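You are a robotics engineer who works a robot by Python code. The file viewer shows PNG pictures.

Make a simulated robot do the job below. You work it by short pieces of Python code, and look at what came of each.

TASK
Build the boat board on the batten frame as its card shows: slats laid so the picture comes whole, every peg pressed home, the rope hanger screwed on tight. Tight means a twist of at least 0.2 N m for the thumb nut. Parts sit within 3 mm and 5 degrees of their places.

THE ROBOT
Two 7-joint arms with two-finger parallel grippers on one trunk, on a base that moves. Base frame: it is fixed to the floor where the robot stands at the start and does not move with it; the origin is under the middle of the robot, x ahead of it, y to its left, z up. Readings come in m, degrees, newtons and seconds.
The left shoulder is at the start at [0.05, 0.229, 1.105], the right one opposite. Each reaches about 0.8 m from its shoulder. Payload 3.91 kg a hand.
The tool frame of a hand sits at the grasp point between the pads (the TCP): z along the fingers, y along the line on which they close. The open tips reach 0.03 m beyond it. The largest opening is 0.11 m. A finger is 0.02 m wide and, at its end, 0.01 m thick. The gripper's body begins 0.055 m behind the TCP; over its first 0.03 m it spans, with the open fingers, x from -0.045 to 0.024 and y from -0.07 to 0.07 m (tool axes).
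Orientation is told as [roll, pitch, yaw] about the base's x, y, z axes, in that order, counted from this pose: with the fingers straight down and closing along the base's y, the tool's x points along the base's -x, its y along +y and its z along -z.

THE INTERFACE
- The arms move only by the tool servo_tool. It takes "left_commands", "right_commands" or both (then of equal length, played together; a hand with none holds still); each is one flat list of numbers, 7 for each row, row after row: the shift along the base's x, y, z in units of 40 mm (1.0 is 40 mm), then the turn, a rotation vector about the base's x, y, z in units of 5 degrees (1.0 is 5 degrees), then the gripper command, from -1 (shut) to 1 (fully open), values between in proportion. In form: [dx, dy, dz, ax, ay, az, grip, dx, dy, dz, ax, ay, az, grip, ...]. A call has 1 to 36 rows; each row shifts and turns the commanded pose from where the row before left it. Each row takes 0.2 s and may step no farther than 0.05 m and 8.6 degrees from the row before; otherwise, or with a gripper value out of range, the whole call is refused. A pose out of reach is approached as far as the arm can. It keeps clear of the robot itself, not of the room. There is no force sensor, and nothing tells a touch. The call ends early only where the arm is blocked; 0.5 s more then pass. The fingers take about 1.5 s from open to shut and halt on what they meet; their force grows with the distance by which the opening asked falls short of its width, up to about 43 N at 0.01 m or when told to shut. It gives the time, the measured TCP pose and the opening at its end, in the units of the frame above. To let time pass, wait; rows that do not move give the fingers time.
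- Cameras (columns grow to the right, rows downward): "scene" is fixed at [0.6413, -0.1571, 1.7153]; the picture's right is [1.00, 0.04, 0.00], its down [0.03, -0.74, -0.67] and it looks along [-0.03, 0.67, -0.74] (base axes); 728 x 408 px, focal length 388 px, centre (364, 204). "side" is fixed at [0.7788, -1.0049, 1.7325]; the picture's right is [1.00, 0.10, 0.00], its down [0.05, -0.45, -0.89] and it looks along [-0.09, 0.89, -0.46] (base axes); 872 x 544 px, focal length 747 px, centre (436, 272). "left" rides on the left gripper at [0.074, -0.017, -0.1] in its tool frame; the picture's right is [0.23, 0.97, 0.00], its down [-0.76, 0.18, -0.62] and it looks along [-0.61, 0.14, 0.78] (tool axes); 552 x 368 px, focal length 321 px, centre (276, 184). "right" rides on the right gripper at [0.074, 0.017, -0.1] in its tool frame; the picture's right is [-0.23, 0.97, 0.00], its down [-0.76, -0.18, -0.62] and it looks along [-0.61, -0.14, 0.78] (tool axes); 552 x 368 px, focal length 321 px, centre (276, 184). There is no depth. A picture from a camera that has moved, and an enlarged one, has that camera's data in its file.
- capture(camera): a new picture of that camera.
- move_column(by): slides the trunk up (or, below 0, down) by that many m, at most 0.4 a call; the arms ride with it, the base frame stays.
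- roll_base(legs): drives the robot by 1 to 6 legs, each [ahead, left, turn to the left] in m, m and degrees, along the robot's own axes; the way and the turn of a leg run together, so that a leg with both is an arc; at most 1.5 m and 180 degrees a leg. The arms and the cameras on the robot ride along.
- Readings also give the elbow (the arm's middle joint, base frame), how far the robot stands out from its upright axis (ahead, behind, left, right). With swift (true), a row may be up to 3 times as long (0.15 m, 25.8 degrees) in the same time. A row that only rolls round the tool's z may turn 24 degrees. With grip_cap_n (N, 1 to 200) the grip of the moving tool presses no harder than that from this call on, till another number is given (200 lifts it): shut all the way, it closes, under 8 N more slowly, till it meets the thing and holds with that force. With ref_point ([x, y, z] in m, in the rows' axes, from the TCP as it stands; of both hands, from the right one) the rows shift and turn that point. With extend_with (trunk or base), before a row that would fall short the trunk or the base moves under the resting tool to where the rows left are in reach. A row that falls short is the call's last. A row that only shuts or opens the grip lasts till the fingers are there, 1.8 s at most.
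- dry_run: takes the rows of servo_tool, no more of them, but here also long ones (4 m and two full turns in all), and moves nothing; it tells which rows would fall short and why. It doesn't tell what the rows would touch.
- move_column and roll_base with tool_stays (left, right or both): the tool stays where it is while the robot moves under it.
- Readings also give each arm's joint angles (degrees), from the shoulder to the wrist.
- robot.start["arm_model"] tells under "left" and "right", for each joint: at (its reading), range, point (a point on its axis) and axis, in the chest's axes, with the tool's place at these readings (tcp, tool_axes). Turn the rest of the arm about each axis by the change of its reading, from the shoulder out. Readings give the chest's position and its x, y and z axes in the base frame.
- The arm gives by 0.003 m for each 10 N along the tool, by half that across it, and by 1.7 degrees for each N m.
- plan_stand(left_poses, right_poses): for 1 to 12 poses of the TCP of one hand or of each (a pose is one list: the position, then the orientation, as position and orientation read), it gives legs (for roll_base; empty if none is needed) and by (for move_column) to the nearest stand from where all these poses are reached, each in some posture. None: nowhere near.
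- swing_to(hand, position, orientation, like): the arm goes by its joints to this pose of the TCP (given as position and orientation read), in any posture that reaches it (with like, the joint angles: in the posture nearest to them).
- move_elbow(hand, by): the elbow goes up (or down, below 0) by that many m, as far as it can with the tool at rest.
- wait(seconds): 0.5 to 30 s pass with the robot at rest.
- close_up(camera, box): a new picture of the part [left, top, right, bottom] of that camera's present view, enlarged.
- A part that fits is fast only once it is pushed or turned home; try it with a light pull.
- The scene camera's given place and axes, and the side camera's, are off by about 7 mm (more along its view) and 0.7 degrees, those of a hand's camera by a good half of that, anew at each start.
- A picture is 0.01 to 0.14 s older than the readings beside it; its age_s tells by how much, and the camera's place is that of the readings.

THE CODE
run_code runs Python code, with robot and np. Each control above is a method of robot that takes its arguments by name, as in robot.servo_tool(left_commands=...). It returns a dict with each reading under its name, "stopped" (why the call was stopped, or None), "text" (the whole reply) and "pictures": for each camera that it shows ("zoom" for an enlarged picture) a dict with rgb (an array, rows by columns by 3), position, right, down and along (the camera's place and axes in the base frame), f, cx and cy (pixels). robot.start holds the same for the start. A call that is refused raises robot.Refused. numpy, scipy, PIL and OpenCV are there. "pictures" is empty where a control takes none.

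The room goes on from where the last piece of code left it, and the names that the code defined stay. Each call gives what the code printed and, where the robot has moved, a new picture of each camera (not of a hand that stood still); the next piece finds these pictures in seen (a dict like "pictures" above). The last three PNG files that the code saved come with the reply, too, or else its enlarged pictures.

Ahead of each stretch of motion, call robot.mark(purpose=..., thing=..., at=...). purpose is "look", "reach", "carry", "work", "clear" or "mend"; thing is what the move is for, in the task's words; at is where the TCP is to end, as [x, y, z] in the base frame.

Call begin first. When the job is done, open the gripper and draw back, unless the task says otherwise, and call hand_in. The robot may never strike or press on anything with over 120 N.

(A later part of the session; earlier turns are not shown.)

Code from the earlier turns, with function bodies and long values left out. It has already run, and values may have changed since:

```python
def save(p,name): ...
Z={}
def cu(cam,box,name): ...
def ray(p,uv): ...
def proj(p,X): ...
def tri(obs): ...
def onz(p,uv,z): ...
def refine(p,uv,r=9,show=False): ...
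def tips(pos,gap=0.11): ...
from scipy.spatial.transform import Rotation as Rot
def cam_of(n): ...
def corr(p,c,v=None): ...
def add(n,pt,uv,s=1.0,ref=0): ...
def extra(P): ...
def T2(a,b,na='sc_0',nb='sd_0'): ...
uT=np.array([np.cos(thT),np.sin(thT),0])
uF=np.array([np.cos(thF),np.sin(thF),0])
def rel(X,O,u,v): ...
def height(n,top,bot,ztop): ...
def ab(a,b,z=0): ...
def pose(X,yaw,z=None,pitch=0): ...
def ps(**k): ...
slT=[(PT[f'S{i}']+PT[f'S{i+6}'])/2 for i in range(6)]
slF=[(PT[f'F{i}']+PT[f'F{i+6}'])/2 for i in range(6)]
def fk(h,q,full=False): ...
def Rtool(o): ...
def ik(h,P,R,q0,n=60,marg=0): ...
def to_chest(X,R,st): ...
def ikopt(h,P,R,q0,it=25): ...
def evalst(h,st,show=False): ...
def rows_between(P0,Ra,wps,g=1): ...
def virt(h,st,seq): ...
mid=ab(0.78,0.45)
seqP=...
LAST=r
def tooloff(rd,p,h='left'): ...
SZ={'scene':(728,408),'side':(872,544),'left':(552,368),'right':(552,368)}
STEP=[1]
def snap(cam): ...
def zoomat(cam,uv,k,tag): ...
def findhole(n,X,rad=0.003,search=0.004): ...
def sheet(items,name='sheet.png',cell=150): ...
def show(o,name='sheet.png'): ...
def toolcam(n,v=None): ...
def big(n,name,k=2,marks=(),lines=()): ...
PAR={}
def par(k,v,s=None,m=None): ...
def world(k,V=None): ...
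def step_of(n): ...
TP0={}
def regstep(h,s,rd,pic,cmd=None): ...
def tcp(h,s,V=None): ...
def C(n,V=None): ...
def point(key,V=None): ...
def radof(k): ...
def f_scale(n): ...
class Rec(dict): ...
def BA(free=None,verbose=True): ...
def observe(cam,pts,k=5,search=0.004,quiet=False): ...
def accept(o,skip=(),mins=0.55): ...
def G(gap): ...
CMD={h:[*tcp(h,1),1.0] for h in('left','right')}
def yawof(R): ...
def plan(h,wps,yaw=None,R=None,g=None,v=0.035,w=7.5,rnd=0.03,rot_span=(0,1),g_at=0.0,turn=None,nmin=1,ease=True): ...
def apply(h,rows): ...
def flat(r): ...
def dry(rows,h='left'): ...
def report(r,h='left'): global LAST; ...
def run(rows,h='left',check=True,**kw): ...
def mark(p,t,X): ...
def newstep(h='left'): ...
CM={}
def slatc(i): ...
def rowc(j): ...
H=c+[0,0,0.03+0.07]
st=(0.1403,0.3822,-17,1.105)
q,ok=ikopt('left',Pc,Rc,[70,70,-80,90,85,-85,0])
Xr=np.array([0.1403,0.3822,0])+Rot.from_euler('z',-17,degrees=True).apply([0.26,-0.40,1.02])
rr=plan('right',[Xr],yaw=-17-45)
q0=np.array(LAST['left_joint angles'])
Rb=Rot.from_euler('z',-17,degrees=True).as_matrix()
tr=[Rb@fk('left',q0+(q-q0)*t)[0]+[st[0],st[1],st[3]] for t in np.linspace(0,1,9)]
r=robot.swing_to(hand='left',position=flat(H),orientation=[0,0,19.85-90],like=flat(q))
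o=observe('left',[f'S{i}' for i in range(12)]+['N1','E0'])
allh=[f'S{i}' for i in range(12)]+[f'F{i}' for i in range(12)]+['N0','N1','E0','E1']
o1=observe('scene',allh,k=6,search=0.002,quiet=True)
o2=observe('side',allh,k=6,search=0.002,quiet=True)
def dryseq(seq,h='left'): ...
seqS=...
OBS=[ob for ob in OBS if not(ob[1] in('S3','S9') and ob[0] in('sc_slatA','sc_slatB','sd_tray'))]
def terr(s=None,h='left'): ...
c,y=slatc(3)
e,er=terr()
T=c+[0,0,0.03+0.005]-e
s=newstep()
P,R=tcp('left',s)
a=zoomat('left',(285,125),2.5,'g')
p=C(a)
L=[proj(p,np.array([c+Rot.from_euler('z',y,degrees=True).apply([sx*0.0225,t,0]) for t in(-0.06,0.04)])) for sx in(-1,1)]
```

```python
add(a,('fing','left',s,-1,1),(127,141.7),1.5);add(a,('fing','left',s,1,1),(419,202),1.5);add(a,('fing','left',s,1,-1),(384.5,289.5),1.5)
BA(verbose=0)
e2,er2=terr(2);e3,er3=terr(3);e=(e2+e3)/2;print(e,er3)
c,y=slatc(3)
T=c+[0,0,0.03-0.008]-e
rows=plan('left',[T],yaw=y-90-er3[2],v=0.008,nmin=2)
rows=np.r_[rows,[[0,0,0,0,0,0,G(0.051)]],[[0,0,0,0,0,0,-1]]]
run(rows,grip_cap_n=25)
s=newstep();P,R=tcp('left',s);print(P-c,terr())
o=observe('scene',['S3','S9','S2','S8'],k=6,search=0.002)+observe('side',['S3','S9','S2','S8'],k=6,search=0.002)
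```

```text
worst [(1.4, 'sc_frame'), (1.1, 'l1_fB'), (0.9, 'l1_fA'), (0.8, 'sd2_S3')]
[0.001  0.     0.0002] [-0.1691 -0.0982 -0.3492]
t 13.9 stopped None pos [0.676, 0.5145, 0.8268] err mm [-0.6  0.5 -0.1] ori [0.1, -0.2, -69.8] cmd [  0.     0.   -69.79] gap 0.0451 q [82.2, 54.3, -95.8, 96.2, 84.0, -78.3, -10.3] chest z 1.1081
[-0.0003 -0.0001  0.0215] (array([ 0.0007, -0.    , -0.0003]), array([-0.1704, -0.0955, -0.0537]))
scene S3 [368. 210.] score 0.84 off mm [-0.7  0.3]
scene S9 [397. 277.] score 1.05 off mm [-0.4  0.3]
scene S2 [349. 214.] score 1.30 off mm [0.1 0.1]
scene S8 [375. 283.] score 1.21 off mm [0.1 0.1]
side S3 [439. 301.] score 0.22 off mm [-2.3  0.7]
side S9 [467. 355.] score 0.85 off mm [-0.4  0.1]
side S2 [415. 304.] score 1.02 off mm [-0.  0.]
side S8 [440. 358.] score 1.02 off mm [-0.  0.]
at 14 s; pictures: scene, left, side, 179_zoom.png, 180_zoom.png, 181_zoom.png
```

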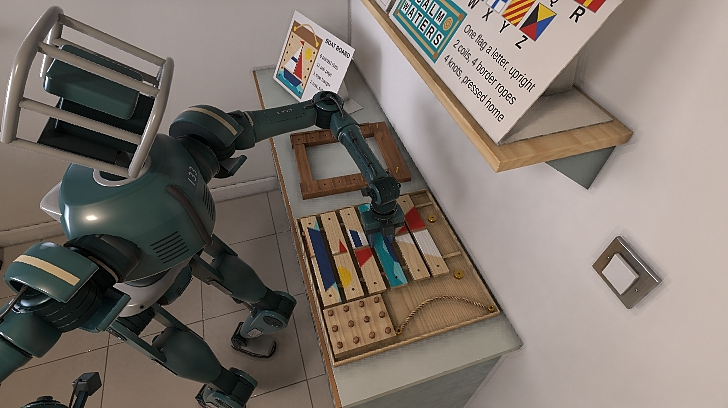

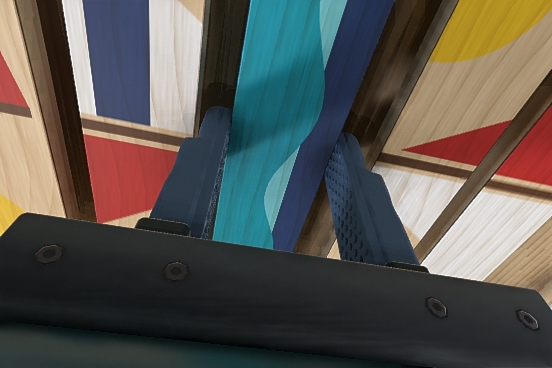

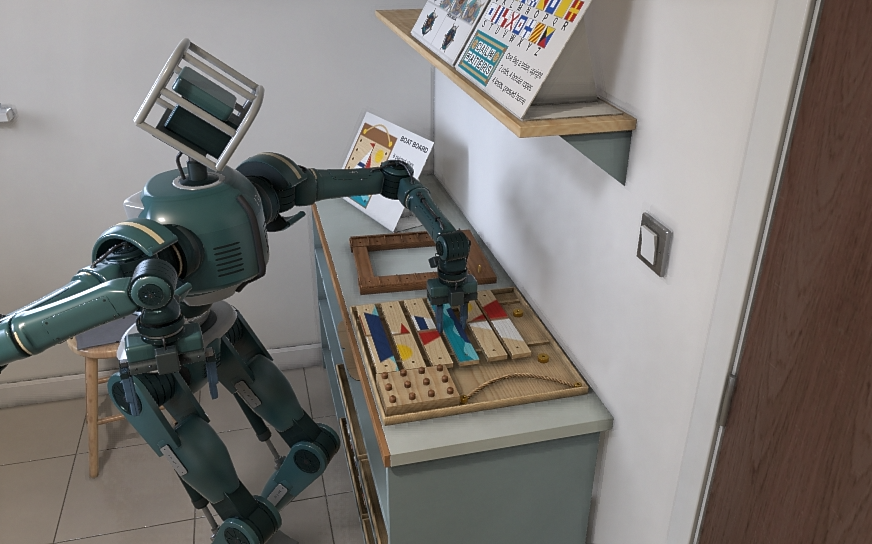

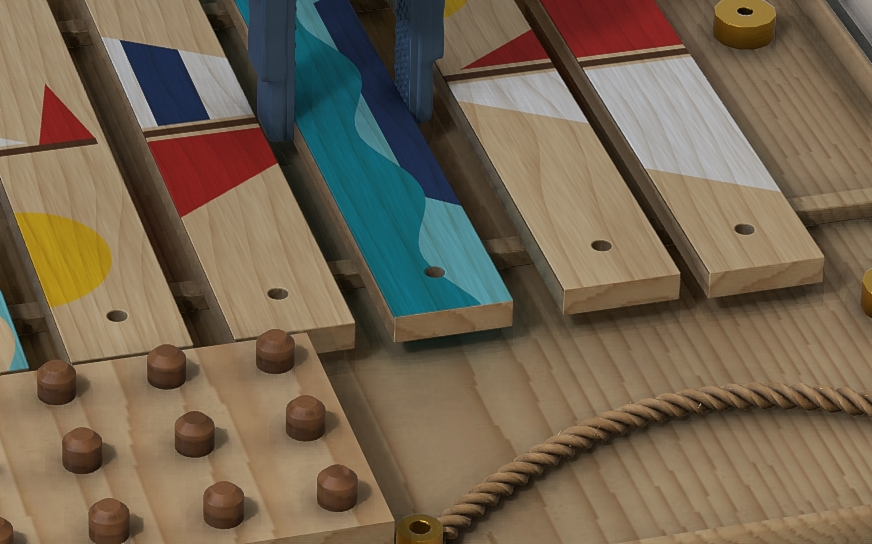

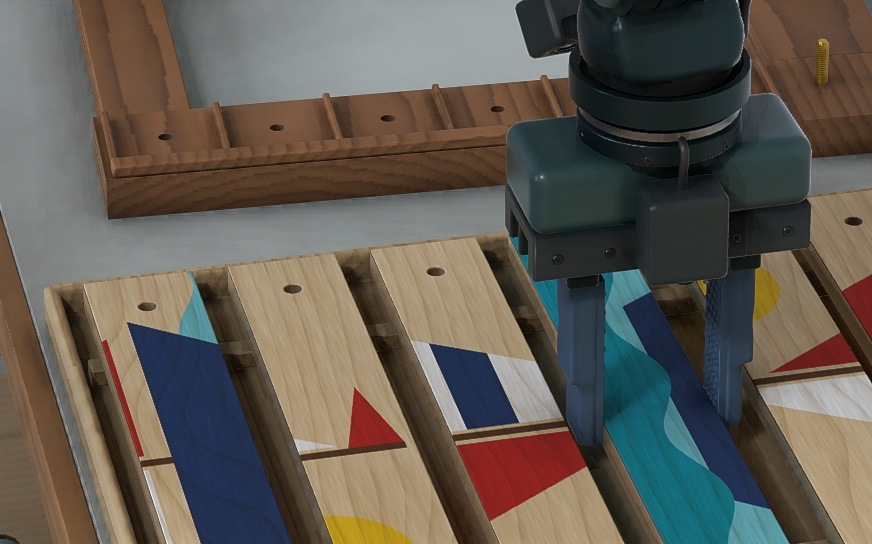

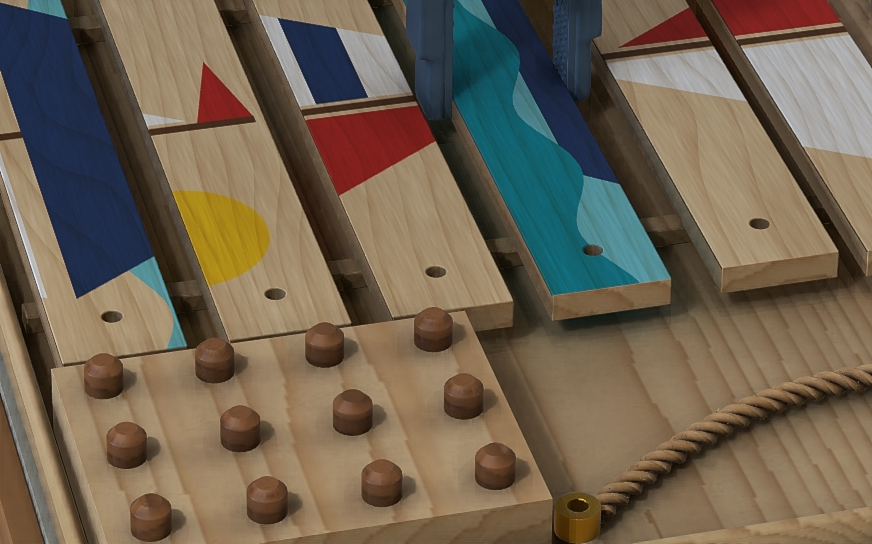

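```python
def hold(i,s):
    P,R=tcp('left',s);c,y=slatc(i);loc=R.T@(c-P);loc[1]=0
    Rs=R.T@Rtool([0,0,yawof(R)[2]]);rv=Rot.from_matrix(Rs).as_rotvec()
    par(f'h{i}',np.r_[loc,0,rv[1],0],[0.0008,0.00015,0.0008,0.003,0.004,0.003]);return f'h{i}'
def hk(k,s): return [('held','left',s,k,(sx*0.125,0,0)) for sx in(1,-1)]
def obs_held(k,s,search=0.003):
    o=observe('scene',hk(k,s),k=6,search=search)+observe('side',hk(k,s),k=6,search=search);return o
HK=hold(3,STEP[0]);o=obs_held(HK,STEP[0]);accept(o,mins=0.7)
rc,ry=rowc(0);P0=CMD['left'][0]
H=rc+[0,0,0.10]-e
mark('carry','painted slat with the waves',rc+[0,0,0.032])
run(plan('left',[P0+[0,0,0.065],H],yaw=ry-90,rot_span=(0.2,1)))
s=newstep();print(terr())
o=observe('left',[f'F{i}' for i in range(12)]+['S0','S1','S2','S4'])+obs_held(HK,s);show(o)
```

```text
scene h3+ [367. 210.] score 0.84 off mm [0.3 0.1]
scene h3- [397. 277.] score 1.05 off mm [-0.7  0.4]
side h3+ [438. 301.] score 0.23 off mm [-1.5  0.5]
side h3- [467. 355.] score 0.86 off mm [-0.7  0.2]
t 17.8 stopped None pos [0.4065, 0.8486, 0.9001] err mm [0.4 1.  1. ] ori [-0.3, -0.1, -73.6] cmd [  0.     0.   -73.51] gap 0.045 q [88.9, 138.8, -92.4, 127.7, 88.8, -87.2, -67.9] chest z 1.1028
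(array([0.0011, 0.0001, 0.0008]), array([-0.1467,  0.192 , -0.1472]))
left F6 [247. 220.] score 0.18 off mm [ 3.7 -2.4]
left F7 [303. 229.] score 0.67 off mm [-0.5 -0.1]
left F8 [356. 238.] score 0.33 off mm [-1.5 -1. ]
left F9 [406. 246.] score 0.25 off mm [3.5 2.3]
left F10 [455. 254.] score 1.24 off mm [-0.5 -0.4]
left F11 [501. 262.] score 1.18 off mm [-0.4 -0.6]
left S0 [202. 316.] score 0.16 off mm [3.8 1.7]
left S1 [255. 321.] score 0.17 off mm [3.5 2.9]
left S2 [306. 326.] score 0.15 off mm [ 3.6 -3.5]
left S4 [409. 334.] score 0.18 off mm [-4.2 -0.1]
scene h3+ [297. 122.] score 0.37 off mm [-1.8  0.4]
scene h3- [307. 169.] score 1.02 off mm [0.5 0.2]
side h3+ [359. 218.] score 0.85 off mm [ 2.2 -0.3]
side h3- [369. 255.] score 0.78 off mm [ 0.3 -0.1]
at 18 s; pictures: scene, left, side, sheet.png
```

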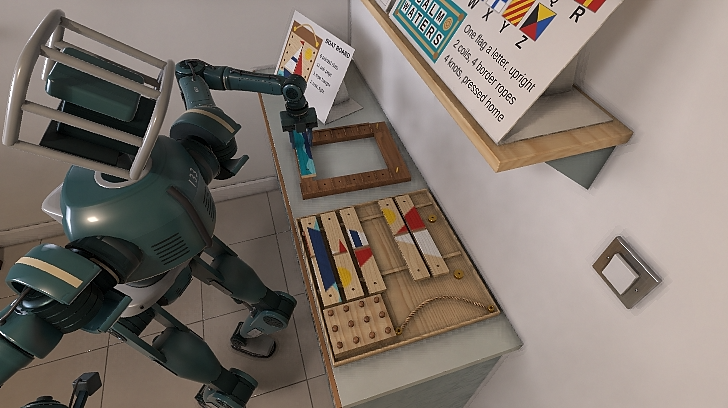

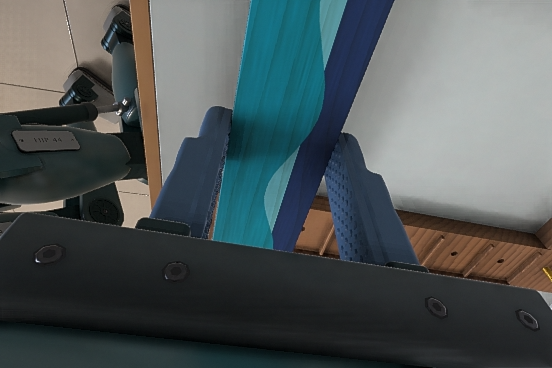

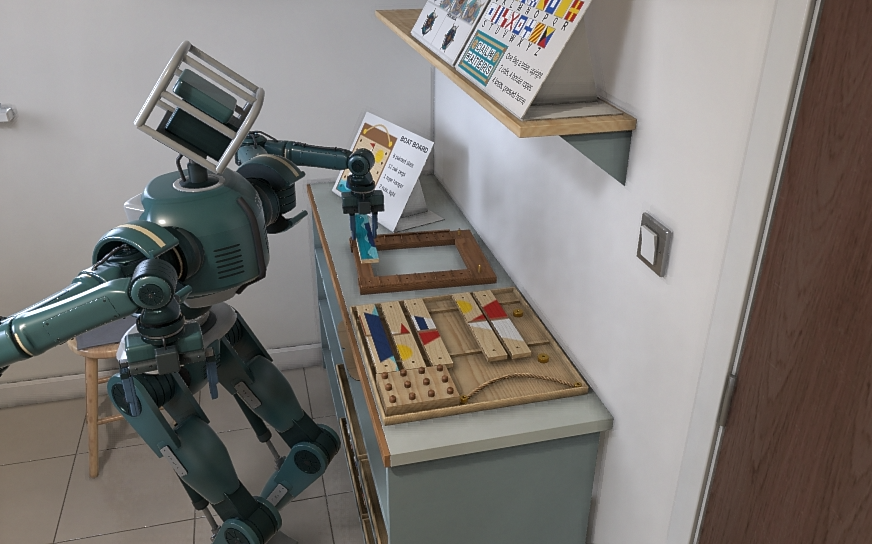

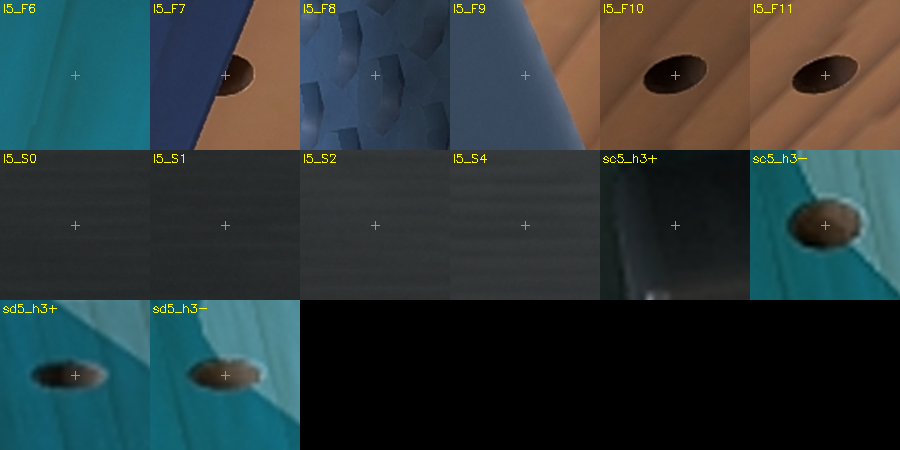

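```python
def radof(k): return 0.0038 if not isinstance(k,str) or k[0] in 'SH' else 0.00375 if k[0]=='E' else 0.0034 if k[0]=='N' else 0.0031
def observe(cam,pts,k=5,search=0.003,quiet=False):
    n0=snap(cam);out=[];W,H=SZ[cam]
    for key in pts:
        X=point(key);p0=C(n0);uv=proj(p0,X)
        if (X-p0['position'])@p0['along']<0.02 or not(5<uv[0]<W-5 and 5<uv[1]<H-5): continue
        if cam=='left' and uv[1]>210+uv[0]*0.14: continue
        tag=key if isinstance(key,str) else f'{key[3]}{"+" if key[4][0]>0 else "-"}'
        n=zoomat(cam,uv,k,tag);f=findhole(n,X,radof(key),search)
        if f is None: continue
        p=C(n);sc=p['f']/((X-p['position'])@p['along'])
        out.append((n,key,f[0],f[1],f[2],sc))
        if not quiet: print(cam,tag,np.round(uv),'score %.2f'%f[1],'off mm',np.round(f[2],1))
    return out
accept(o,mins=0.7)
new=[];ch=[]
for n,k,uv,sg in OBS:
    if n[0]!='s' and not n.endswith(('fA','fB','_g','slat')) or n[:3] in('sc2','sd2','sc4','sd4','sc5','sd5'):
        f=findhole(n,point(k),radof(k),0.003);p=C(n);sc=p['f']/((point(k)-p['position'])@p['along']);ch.append((n,np.round((f[0]-uv)/sc*1000,1).tolist(),round(f[1],2)));uv=f[0]
    new.append((n,k,uv,sg))
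OBS=new;print([c for c in ch if max(map(abs,c[1]))>0.15])
BA(verbose=0);print(PAR['h3'],BA.sd['h3'],PAR['frame'],PAR['z0'],PAR['left'])
def slat_pose(s,k):
    a,b=[point(x) for x in hk(k,s)];return (a+b)/2,(a-b)/0.25
def slat_err(s,k,j):
    c,d=slat_pose(s,k);rc,ry=rowc(j);t=np.radians(ry);u=np.array([np.cos(t),np.sin(t),0]);v=np.array([-u[1],u[0],0])
    if d@v<0:d=-d
    dy=np.degrees(np.arctan2(-d@u,d@v));tilt=np.degrees(np.arcsin(d[2]));e=c-rc-[0,0,0.01]
    print('slat off: across %.2f along %.2f up %.2f mm, yaw %.2f tilt %.2f'%(e@u*1e3,e@v*1e3,e[2]*1e3,dy,tilt))
    return e,np.array([0,0,dy])+u*tilt
for s_ in (2,3,4,5): print(terr(s_))
print(slat_err(5,'h3',0))
a=zoomat('left',(470,250),4,'rib');p=C(a)
def fpt(a_,b_,z):
    f=PAR['frame'];c,s=np.cos(f[2]),np.sin(f[2]);return np.array([f[0]+c*a_-s*b_,f[1]+s*a_+c*b_,PAR['z0'][0]+z])
big(a,'g.png',2,[],[proj(p,np.array([fpt(x+d,-0.102,z),fpt(x+d,-0.15,z)])) for x in(0.05,0.1,0.15) for d,z in((-0.0015,0),(-0.0015,0.005),(0.0015,0.005))])
```

```text
[('l1_S2', [-0.2, 0.1], 1.23), ('l1_S3', [-0.2, 0.3], 1.05), ('l1_S4', [-0.1, 0.2], 1.26), ('l1_S8', [-0.3, -0.0], 1.15), ('l2_S8', [-0.3, 0.2], 1.19), ('l2_S9', [-0.2, 0.2], 1.08), ('l2_S11', [0.1, 0.2], 1.06), ('l2_N1', [0.3, -0.0], 1.15), ('sd2_S3', [0.2, 0.0], 0.84), ('sd2_N0', [0.1, -0.2], 1.13), ('sc4_h3+', [0.3, -0.1], 0.87), ('sd5_h3+', [-0.2, -0.1], 0.87)]
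worst [(1.3, 'sc_frame'), (1.3, 'l1_fB'), (1.0, 'l1_fA'), (0.9, 'sd2_S3')]
[-0.0002  0.      0.0212  0.      0.0038  0.0041] [0.0006 0.0001 0.0006 0.003  0.0013 0.0014] [0.5264 0.8831 0.289 ] [0.7994] [ 0.0042 -0.0045  0.0015 -0.0017 -0.0006  0.0012]
(array([ 0.0015,  0.0001, -0.0003]), array([-0.1233, -0.123 , -0.3455]))
(array([0.0006, 0.0001, 0.0005]), array([-0.1691, -0.0982, -0.3492]))
(array([ 0.0004, -0.    , -0.0003]), array([-0.1834, -0.0996, -0.0567]))
(array([ 0.0017, -0.    ,  0.0009]), array([-0.1275,  0.1896, -0.1867]))
slat off: across 1.12 along -0.42 up 69.40 mm, yaw -0.50 tilt 0.15
(array([ 0.0012, -0.0001,  0.0694]), array([ 0.1424,  0.0423, -0.4978]))
at 18 s; pictures: g.png
```

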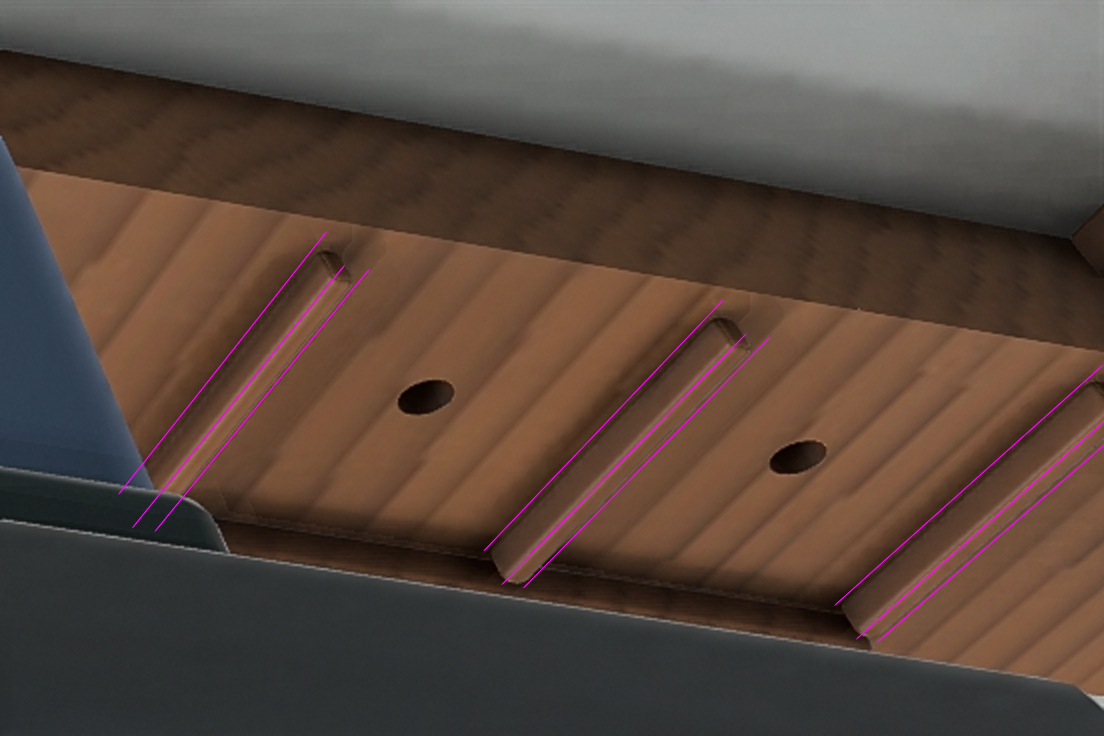

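```python
def toslat(e,er,up,**k):
    P,R,g=CMD['left'];return plan('left',[P-e+[0,0,up]],R=Rot.from_rotvec(-np.radians(er)).as_matrix()@R,**k)
e_,er_=slat_err(5,'h3',0)
run(toslat(e_,er_,0.008,v=0.02,nmin=5))
s=newstep();o=obs_held(HK,s);show(o);accept(o,mins=0.7);BA(verbose=0);print(terr());e_,er_=slat_err(s,HK,0)
a=zoomat('scene',proj(C(snap('scene')),world('F6')),6,'v');big(a,'g.png',1)
```

```text
slat off: across 1.12 along -0.42 up 69.40 mm, yaw -0.50 tilt 0.15
t 19.1 stopped None pos [0.406, 0.8472, 0.8388] err mm [ 1.1 -0.5  1.1] ori [-0.2, 0.1, -73.1] cmd [ -0.    -0.15 -73.02] gap 0.045 q [90.8, 137.2, -106.4, 125.8, 80.2, -77.7, -66.6] chest z 1.1058
scene h3+ [298. 136.] score 0.43 off mm [ 3.4 -1.7]
scene h3- [309. 183.] score 1.06 off mm [0.2 0.1]
side h3+ [360. 237.] score 0.85 off mm [0.7 0.2]
side h3- [370. 276.] score 0.77 off mm [ 0.2 -0.2]
worst [(1.3, 'sc_frame'), (1.3, 'l1_fB'), (1.0, 'l1_fA'), (0.9, 'sd2_S3')]
(array([ 0.002 , -0.0006,  0.0009]), array([ 0.1017,  0.2826, -0.1788]))
slat off: across 0.28 along -0.64 up 8.01 mm, yaw -0.02 tilt 0.21
at 19 s; pictures: scene, left, side, sheet.png, g.png
```

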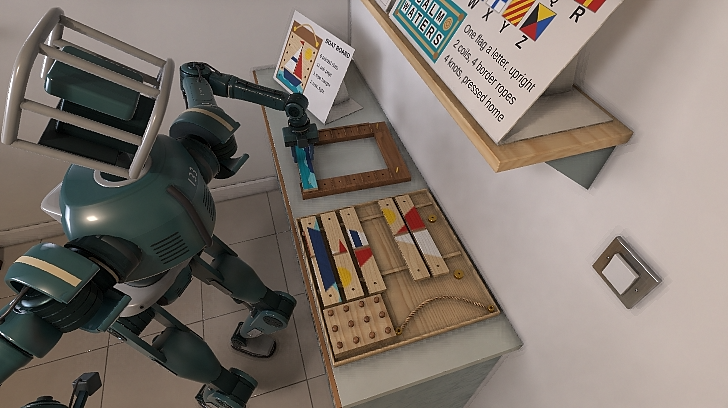

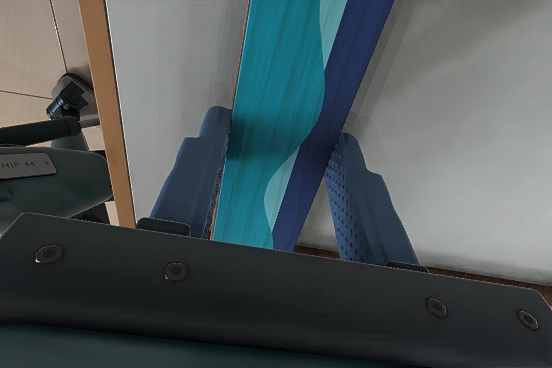

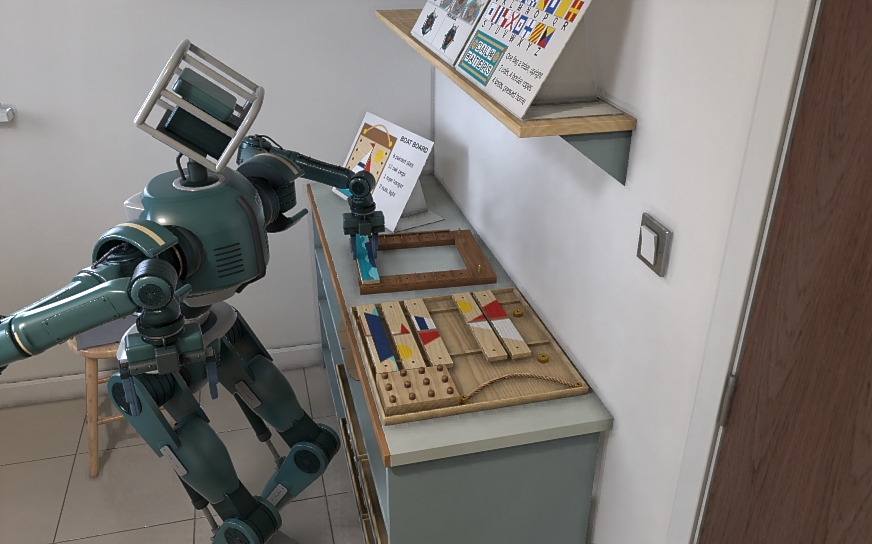

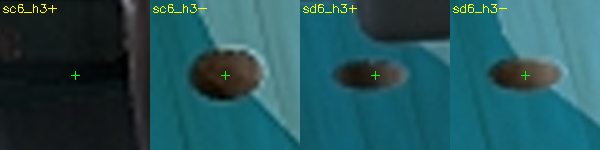

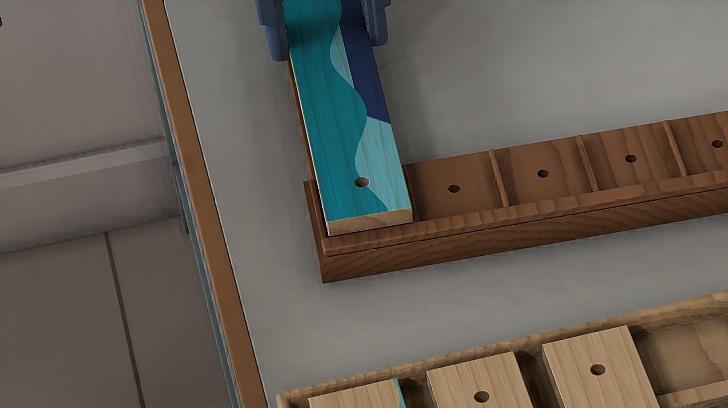

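```python
e_2=e_-uF*0.00015
run(toslat(e_2,er_*0,0.0,v=0.004,nmin=3))
s=newstep();o=obs_held(HK,s);show(o);accept(o,mins=0.7);BA(verbose=0);print(terr());e_,er_=slat_err(s,HK,0)
a=zoomat('side',proj(C(snap('side')),rowc(0)[0]),6,'v');big(a,'g.png',1)
```

```text
t 19.8 stopped None pos [0.4063, 0.8471, 0.8335] err mm [ 1.7 -1.2  3.8] ori [-0.1, -0.2, -73.3] cmd [ -0.    -0.15 -73.02] gap 0.045 q [90.9, 137.0, -107.4, 125.4, 79.8, -76.7, -66.8] chest z 1.1053
scene h3+ [299. 137.] score 0.64 off mm [ 3.4 -2.5]
scene h3- [309. 184.] score 1.04 off mm [-0.3 -1.5]
side h3+ [360. 238.] score 0.88 off mm [-0.3  1.1]
side h3- [370. 277.] score 0.77 off mm [-0.1 -1.8]
worst [(5.6, 'sd7_h3+'), (2.5, 'sd7_h3-'), (1.4, 'sd5_h3+'), (1.3, 'sc_frame')]
(array([0.0018, 0.    , 0.0046]), array([-0.1439,  0.0473, -0.2793]))
slat off: across 0.14 along 0.71 up 3.72 mm, yaw -0.12 tilt -0.21
at 20 s; pictures: scene, left, side, sheet.png, g.png
```

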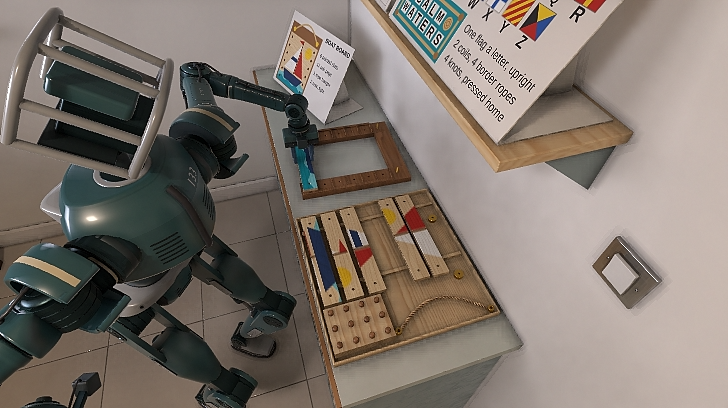

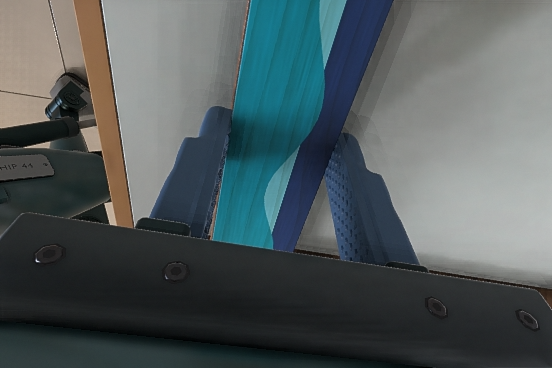

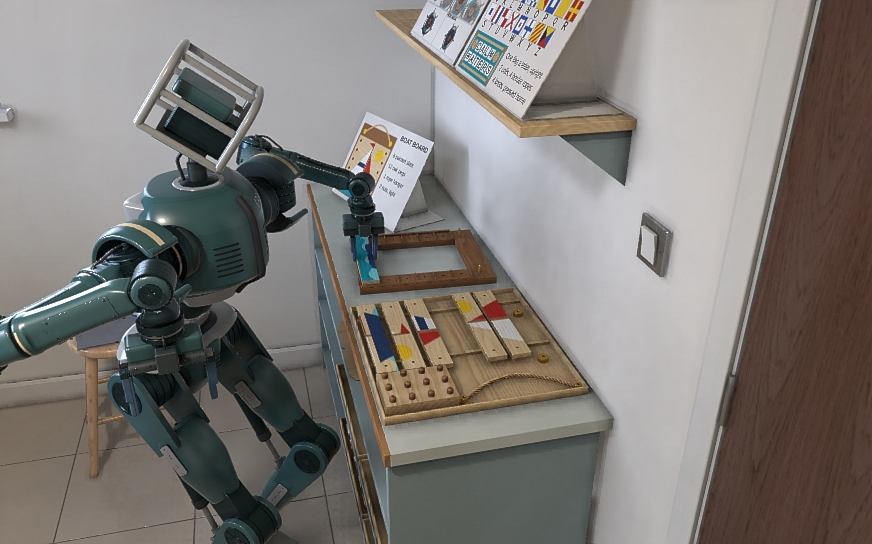

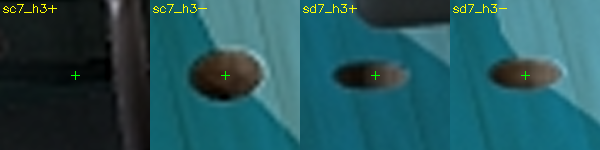

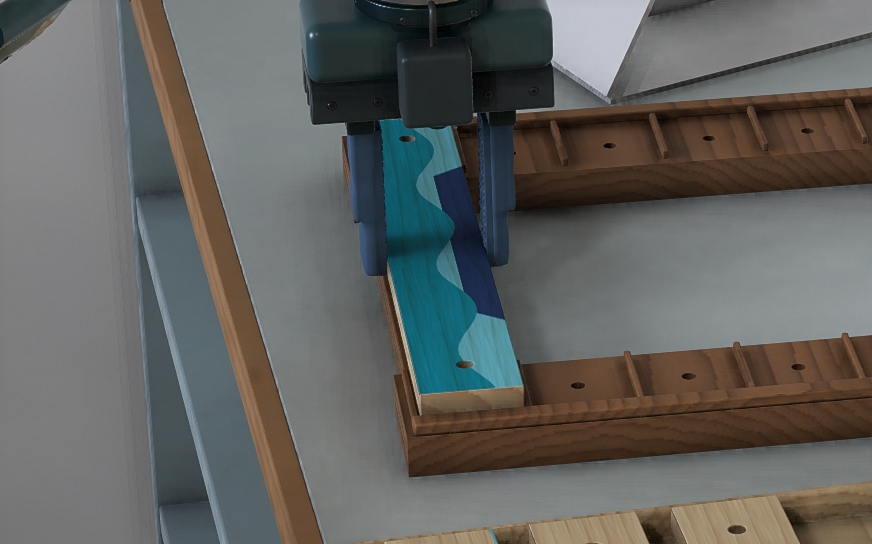

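```python
OBS=[ob for ob in OBS if not ob[0].startswith(('sd7','sc7'))];BA(verbose=0)
def frel(X):
    f=PAR['frame'];c,s=np.cos(f[2]),np.sin(f[2]);d=X-np.array([f[0],f[1],PAR['z0'][0]]);return np.round(1000*np.array([c*d[0]+s*d[1],-s*d[0]+c*d[1],d[2]]),2)
X,e=tri([(C(x[0]),x[2]) for x in o if x[0].endswith('-')]);print('near hole',frel(X),e)
for cam in('scene','side'):
    a=zoomat(cam,proj(C(snap(cam)),fpt(-0.115,-0.14,0.005)),11,'w');p=C(a)
    big(a,cam+'.png',1.5,[],[])
    Z['tmp_'+cam]=a
```

```text
worst [(1.3, 'sc_frame'), (1.3, 'l1_fB'), (1.0, 'l1_fA'), (0.9, 'sd2_S3')]
near hole [-125.17 -125.08   15.19] [np.float64(5.1191224142771955e-05), np.float64(5.1191224142686364e-05)]
at 20 s; pictures: scene.png, side.png
```

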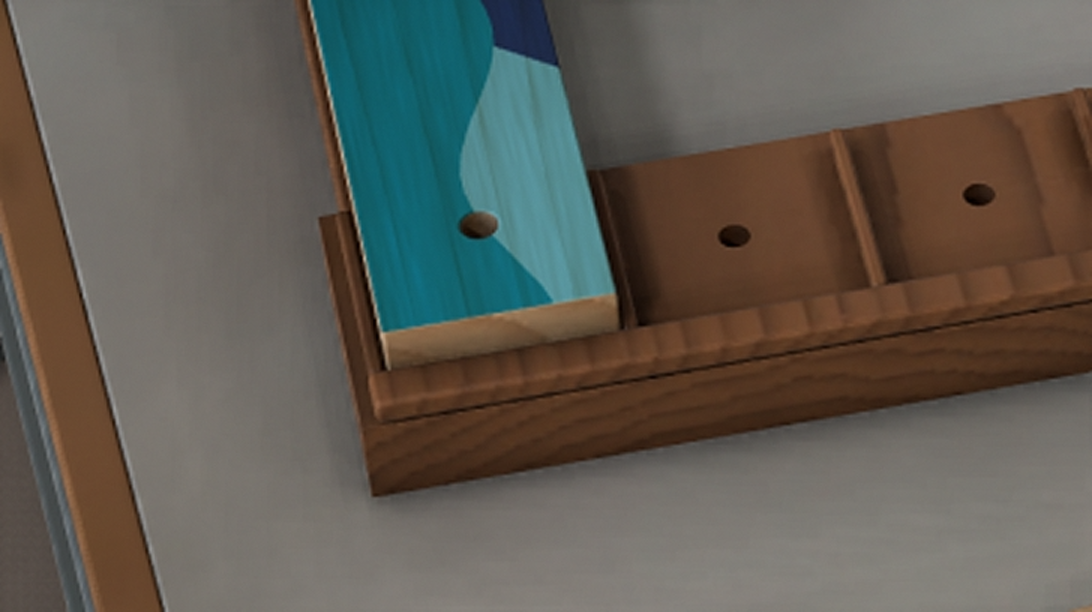

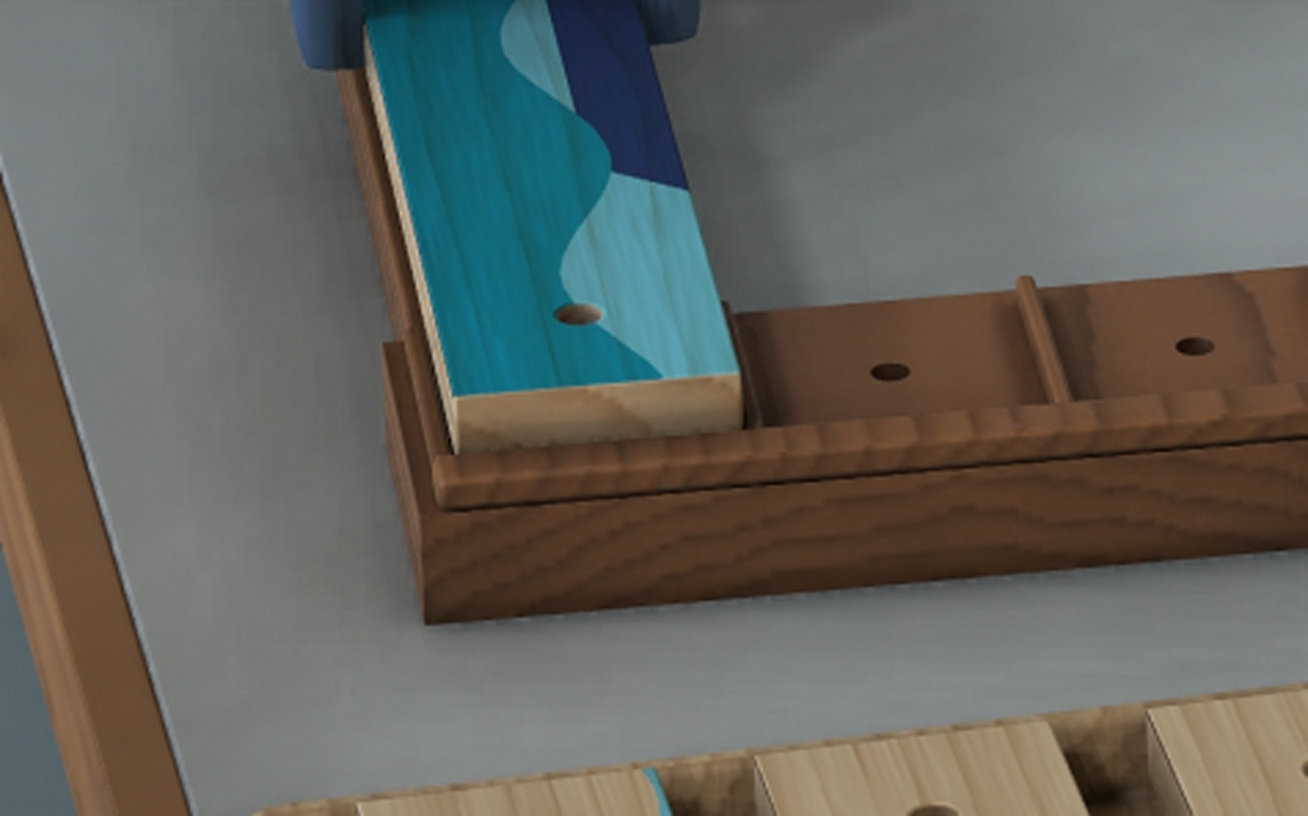

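```python
z0=PAR['z0'][0];pa,pb=C(Z['tmp_scene']),C(Z['tmp_side'])
def f15(p,uv,z): return frel(onz(p,np.array(uv)/1.5,z0+z))
print('slat corners scene',f15(pa,(384,332),0.0153),f15(pa,(615,294),0.0153),'side',f15(pb,(457,397),0.0153),f15(pb,(740,374),0.0153))
print('tri',frel(tri([(pa,np.array((384,332))/1.5),(pb,np.array((457,397))/1.5)])[0]),frel(tri([(pa,np.array((615,294))/1.5),(pb,np.array((740,374))/1.5)])[0]))
print('rail inner edge',f15(pa,(750,309),0.005),f15(pb,(900,417),0.005))
print('holes',f15(pa,(734,236),0),f15(pb,(889,372),0))
del Z['tmp_scene'],Z['tmp_side']
p=C('l5_rib');print('rail base from hand cam',frel(onz(p,(175,267),z0)),frel(onz(p,(350,295),z0)))
a=zoomat('scene',proj(C(snap('scene')),fpt(0.05,0.13,0.0)),10,'w2');p=C(a)
big(a,'g.png',1.5,[],[proj(p,np.array([fpt(x,0.151,z),fpt(x+0.015,0.151,z)])) for x in(0.005,0.08) for z in(0,0.005)])
a=zoomat('side',proj(C(snap('side')),fpt(-0.115,0.13,0.005)),11,'w3');big(a,'g2.png',1.5)
```

```text
slat corners scene [-147.42 -149.64   15.3 ] [-102.23 -150.04   15.3 ] side [-147.28 -149.97   15.3 ] [-102.15 -150.24   15.3 ]
tri [-147.32 -149.35   14.99] [-102.16 -149.85   15.1 ]
rail inner edge [ -76.18 -150.31    5.  ] [ -76.66 -150.05    5.  ]
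holes [ -74.9  -124.77   -0.  ] [ -75.14 -125.06    0.  ]
rail base from hand cam [  80.34 -150.77    0.  ] [ 129.78 -151.09    0.  ]
at 20 s; pictures: g.png, g2.png
```

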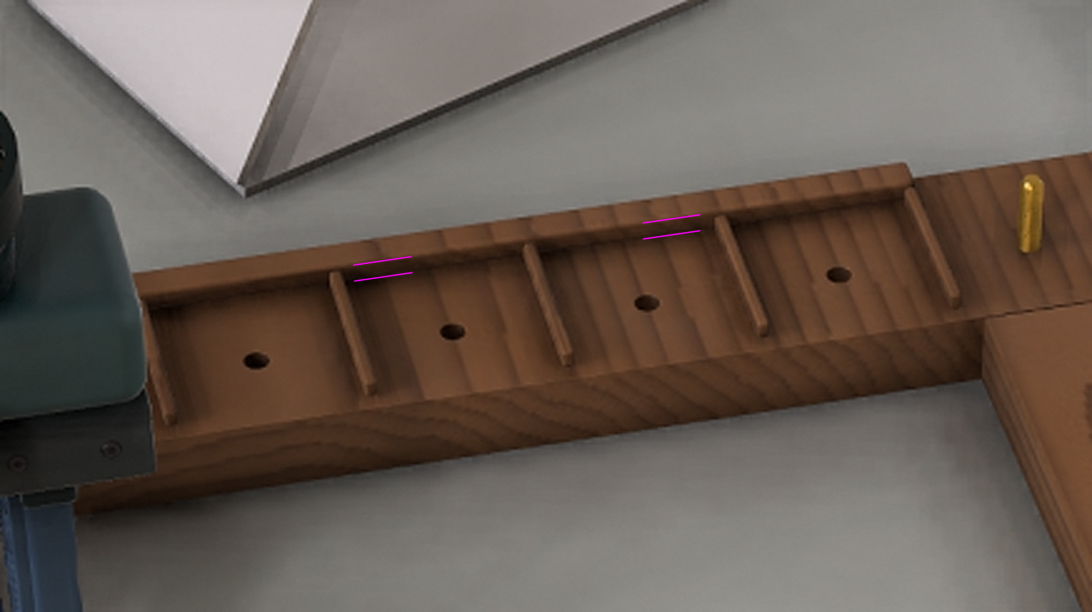

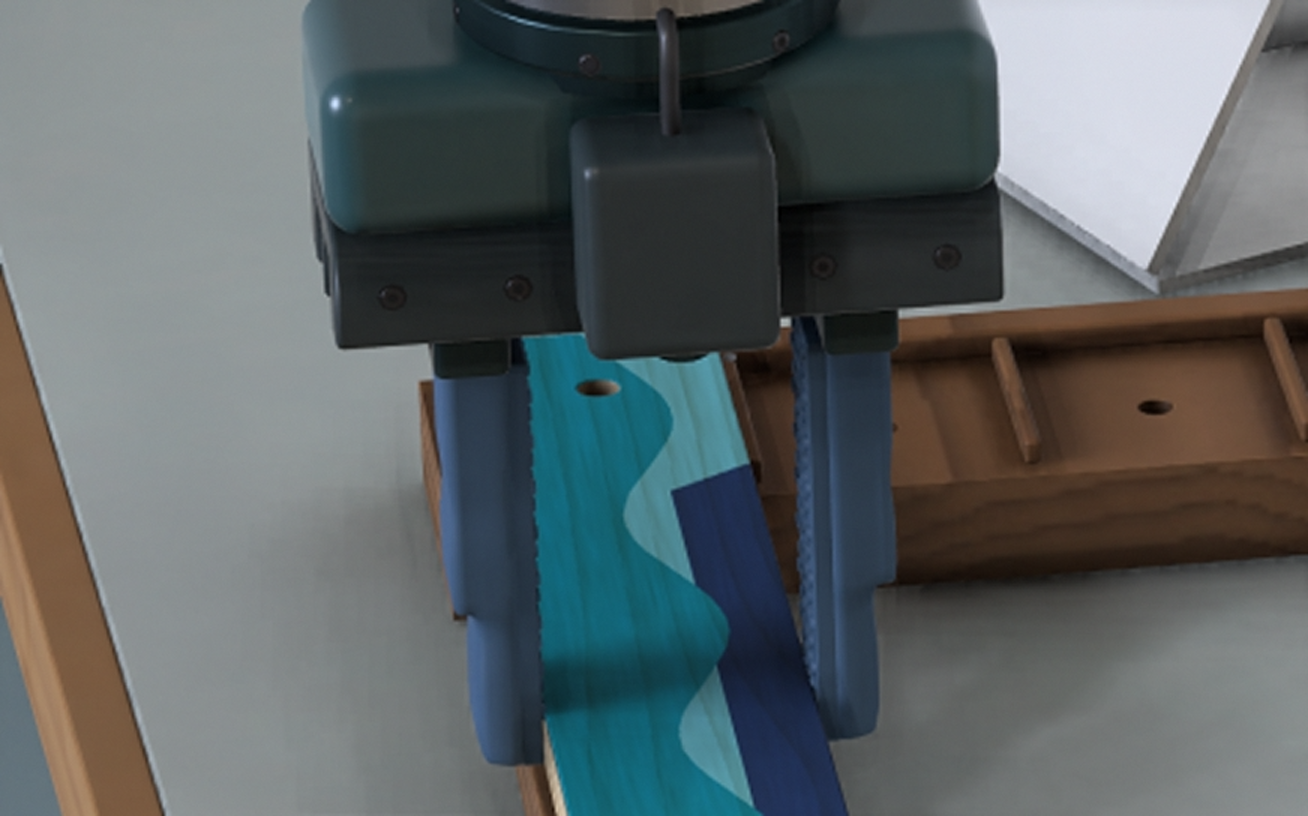

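```python
p=C('sd7_w3')
for zz in (0.010,0.012,0.013,0.014,0.015): print(zz,f15(p,(598,387),zz))
print('ref hole F2',f15(p,(1155,407),0))
Rb=Rot.from_euler('z',-17,degrees=True).as_matrix()
for qq,zc in [([88.9,138.8,-92.4,127.7,88.8,-87.2,-67.9],1.1028),([90.8,137.2,-106.4,125.8,80.2,-77.7,-66.6],1.1058),([90.9,137.0,-107.4,125.4,79.8,-76.7,-66.8],1.1053)]:
    P,R=fk('left',qq);print(Rb@P+[0.1403,0.3822,1.105],yawof(Rb@R))
for s_ in (5,6,7): print(CM[s_][0],TP0['left',s_][0],tcp('left',s_)[0])
```

```text
0.01 [-124.92  129.81   10.  ]
0.012 [-125.29  125.46   12.  ]
0.013 [-125.47  123.29   13.  ]
0.014 [-125.65  121.11   14.  ]
0.015 [-125.84  118.94   15.  ]
ref hole F2 [-25.02 125.12   0.  ]
[0.4082 0.8494 0.9023] [ -0.1864   0.0151 -73.8198]
[0.4078 0.8489 0.8383] [ -0.1824  -0.0431 -73.3523]
[0.4084 0.8491 0.8335] [ -0.0266  -0.2589 -73.4655]
[0.4061 0.8476 0.8991] [0.4072 0.8478 0.8999] [0.4077 0.8475 0.9001]
[0.4049 0.8477 0.8377] [0.4066 0.8472 0.8386] [0.4069 0.8471 0.8386]
[0.4046 0.8483 0.8297] [0.4067 0.8474 0.834 ] [0.4067 0.8474 0.834 ]
at 20 s; pictures: none, as the robot has not moved
```

```python
def held_now(k,s,cams=('scene','side'),search=0.004):
    o=sum([observe(c,hk(k,s),k=6,search=search,quiet=True) for c in cams],[]);show(o)
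    for sg in '+-':
        g=[x for x in o if x[0].endswith(sg) and x[3]>0.7]
        if len(g)==2: X,e=tri([(C(x[0]),x[2]) for x in g]);print(sg,'tri',frel(X))
        elif g:
            n=g[0][0];X0=point(g[0][1]);oo,d=ray(C(n),g[0][2]);t=np.radians(rowc(0)[1]);v=np.array([-np.sin(t),np.cos(t),0]);cc=rowc(0)[0];sgn=np.sign((X0-cc)@v)
            X=oo+d*((cc-oo)@v+sgn*0.125)/(d@v);print(sg,n,'if along is right',frel(X))
    return o
uF=np.array([np.cos(PAR['frame'][2]),np.sin(PAR['frame'][2]),0]);vF=np.array([-uF[1],uF[0],0])
mark('mend','painted slat with the waves',rowc(0)[0]+[0,0,0.032])
run(plan('left',[CMD['left'][0]+0.0008*vF+0.0003*uF+[0,0,0.0035]],v=0.004,nmin=2))
s=newstep();print(terr());o=held_now(HK,s)
```

```text
t 20.7 stopped None pos [0.4054, 0.8488, 0.834] err mm [ 0.8 -0.3  0.8] ori [-0.2, -0.1, -73.2] cmd [ -0.    -0.15 -73.02] gap 0.045 q [92.3, 137.3, -108.2, 125.3, 78.9, -77.7, -66.9] chest z 1.1066
(array([ 0.0016, -0.0006,  0.0007]), array([ 0.0411,  0.2118, -0.228 ]))
+ tri [-121.68  132.48    9.13]
- tri [-124.86 -124.98   13.96]
at 21 s; pictures: scene, side, sheet.png
```

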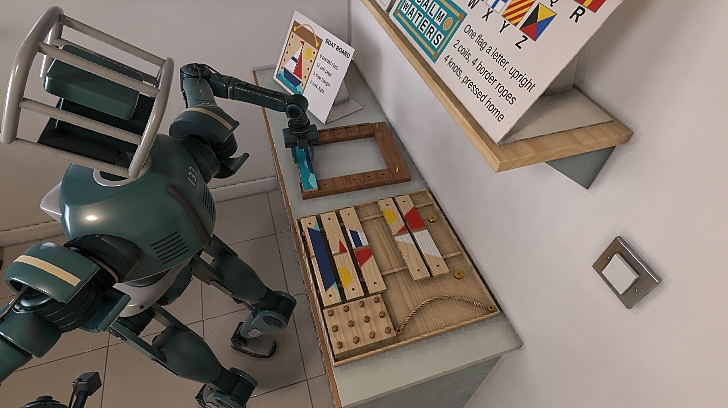

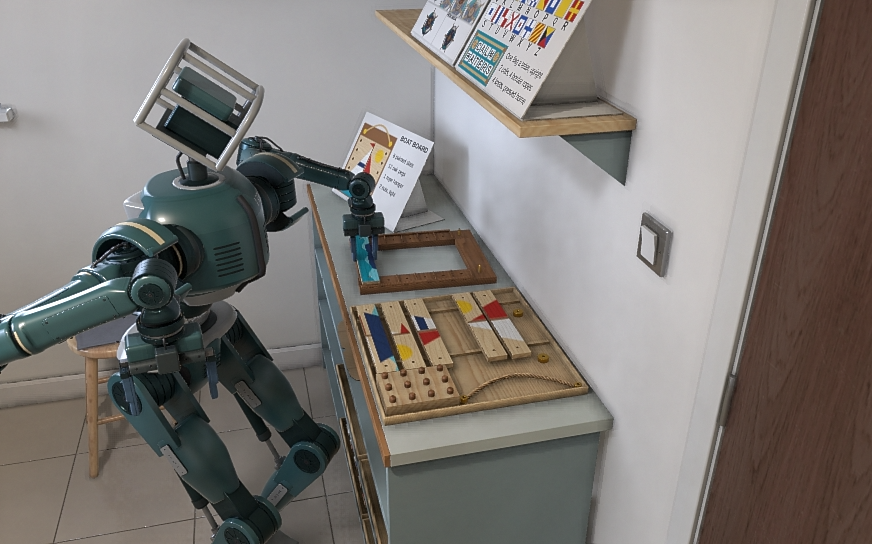

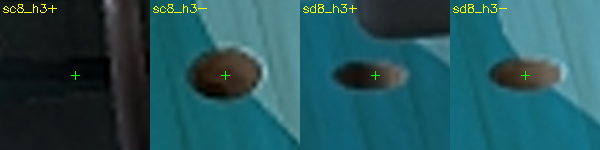

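```python
mark('carry','painted slat with the waves',rowc(0)[0]+[0,0,0.032])
run(plan('left',[CMD['left'][0]+[0,0,-0.0037]],v=0.004,nmin=2))
s=newstep();print(terr());o=held_now(HK,s)
g=[x for x in o if x[0]==f'sd{s}_h3+'][0]
for zz in (0.010,0.012,0.014):print(frel(onz(C(g[0]),g[2],z0+zz)))
```

```text
t 21.2 stopped None pos [0.4062, 0.848, 0.832] err mm [ 1.6 -1.1  2.5] ori [-0.1, 0.2, -73.1] cmd [ -0.    -0.15 -73.02] gap 0.045 q [92.2, 137.2, -108.5, 125.2, 78.6, -77.3, -66.7] chest z 1.1075
(array([ 0.0021, -0.0009,  0.0024]), array([ 0.2471,  0.1469, -0.1478]))
+ tri [-122.03  129.68    9.62]
- tri [-124.85 -124.3    11.56]
[-124.5   129.57   10.  ]
[-124.86  125.22   12.  ]
[-125.23  120.87   14.  ]
at 21 s; pictures: scene, side, sheet.png
```

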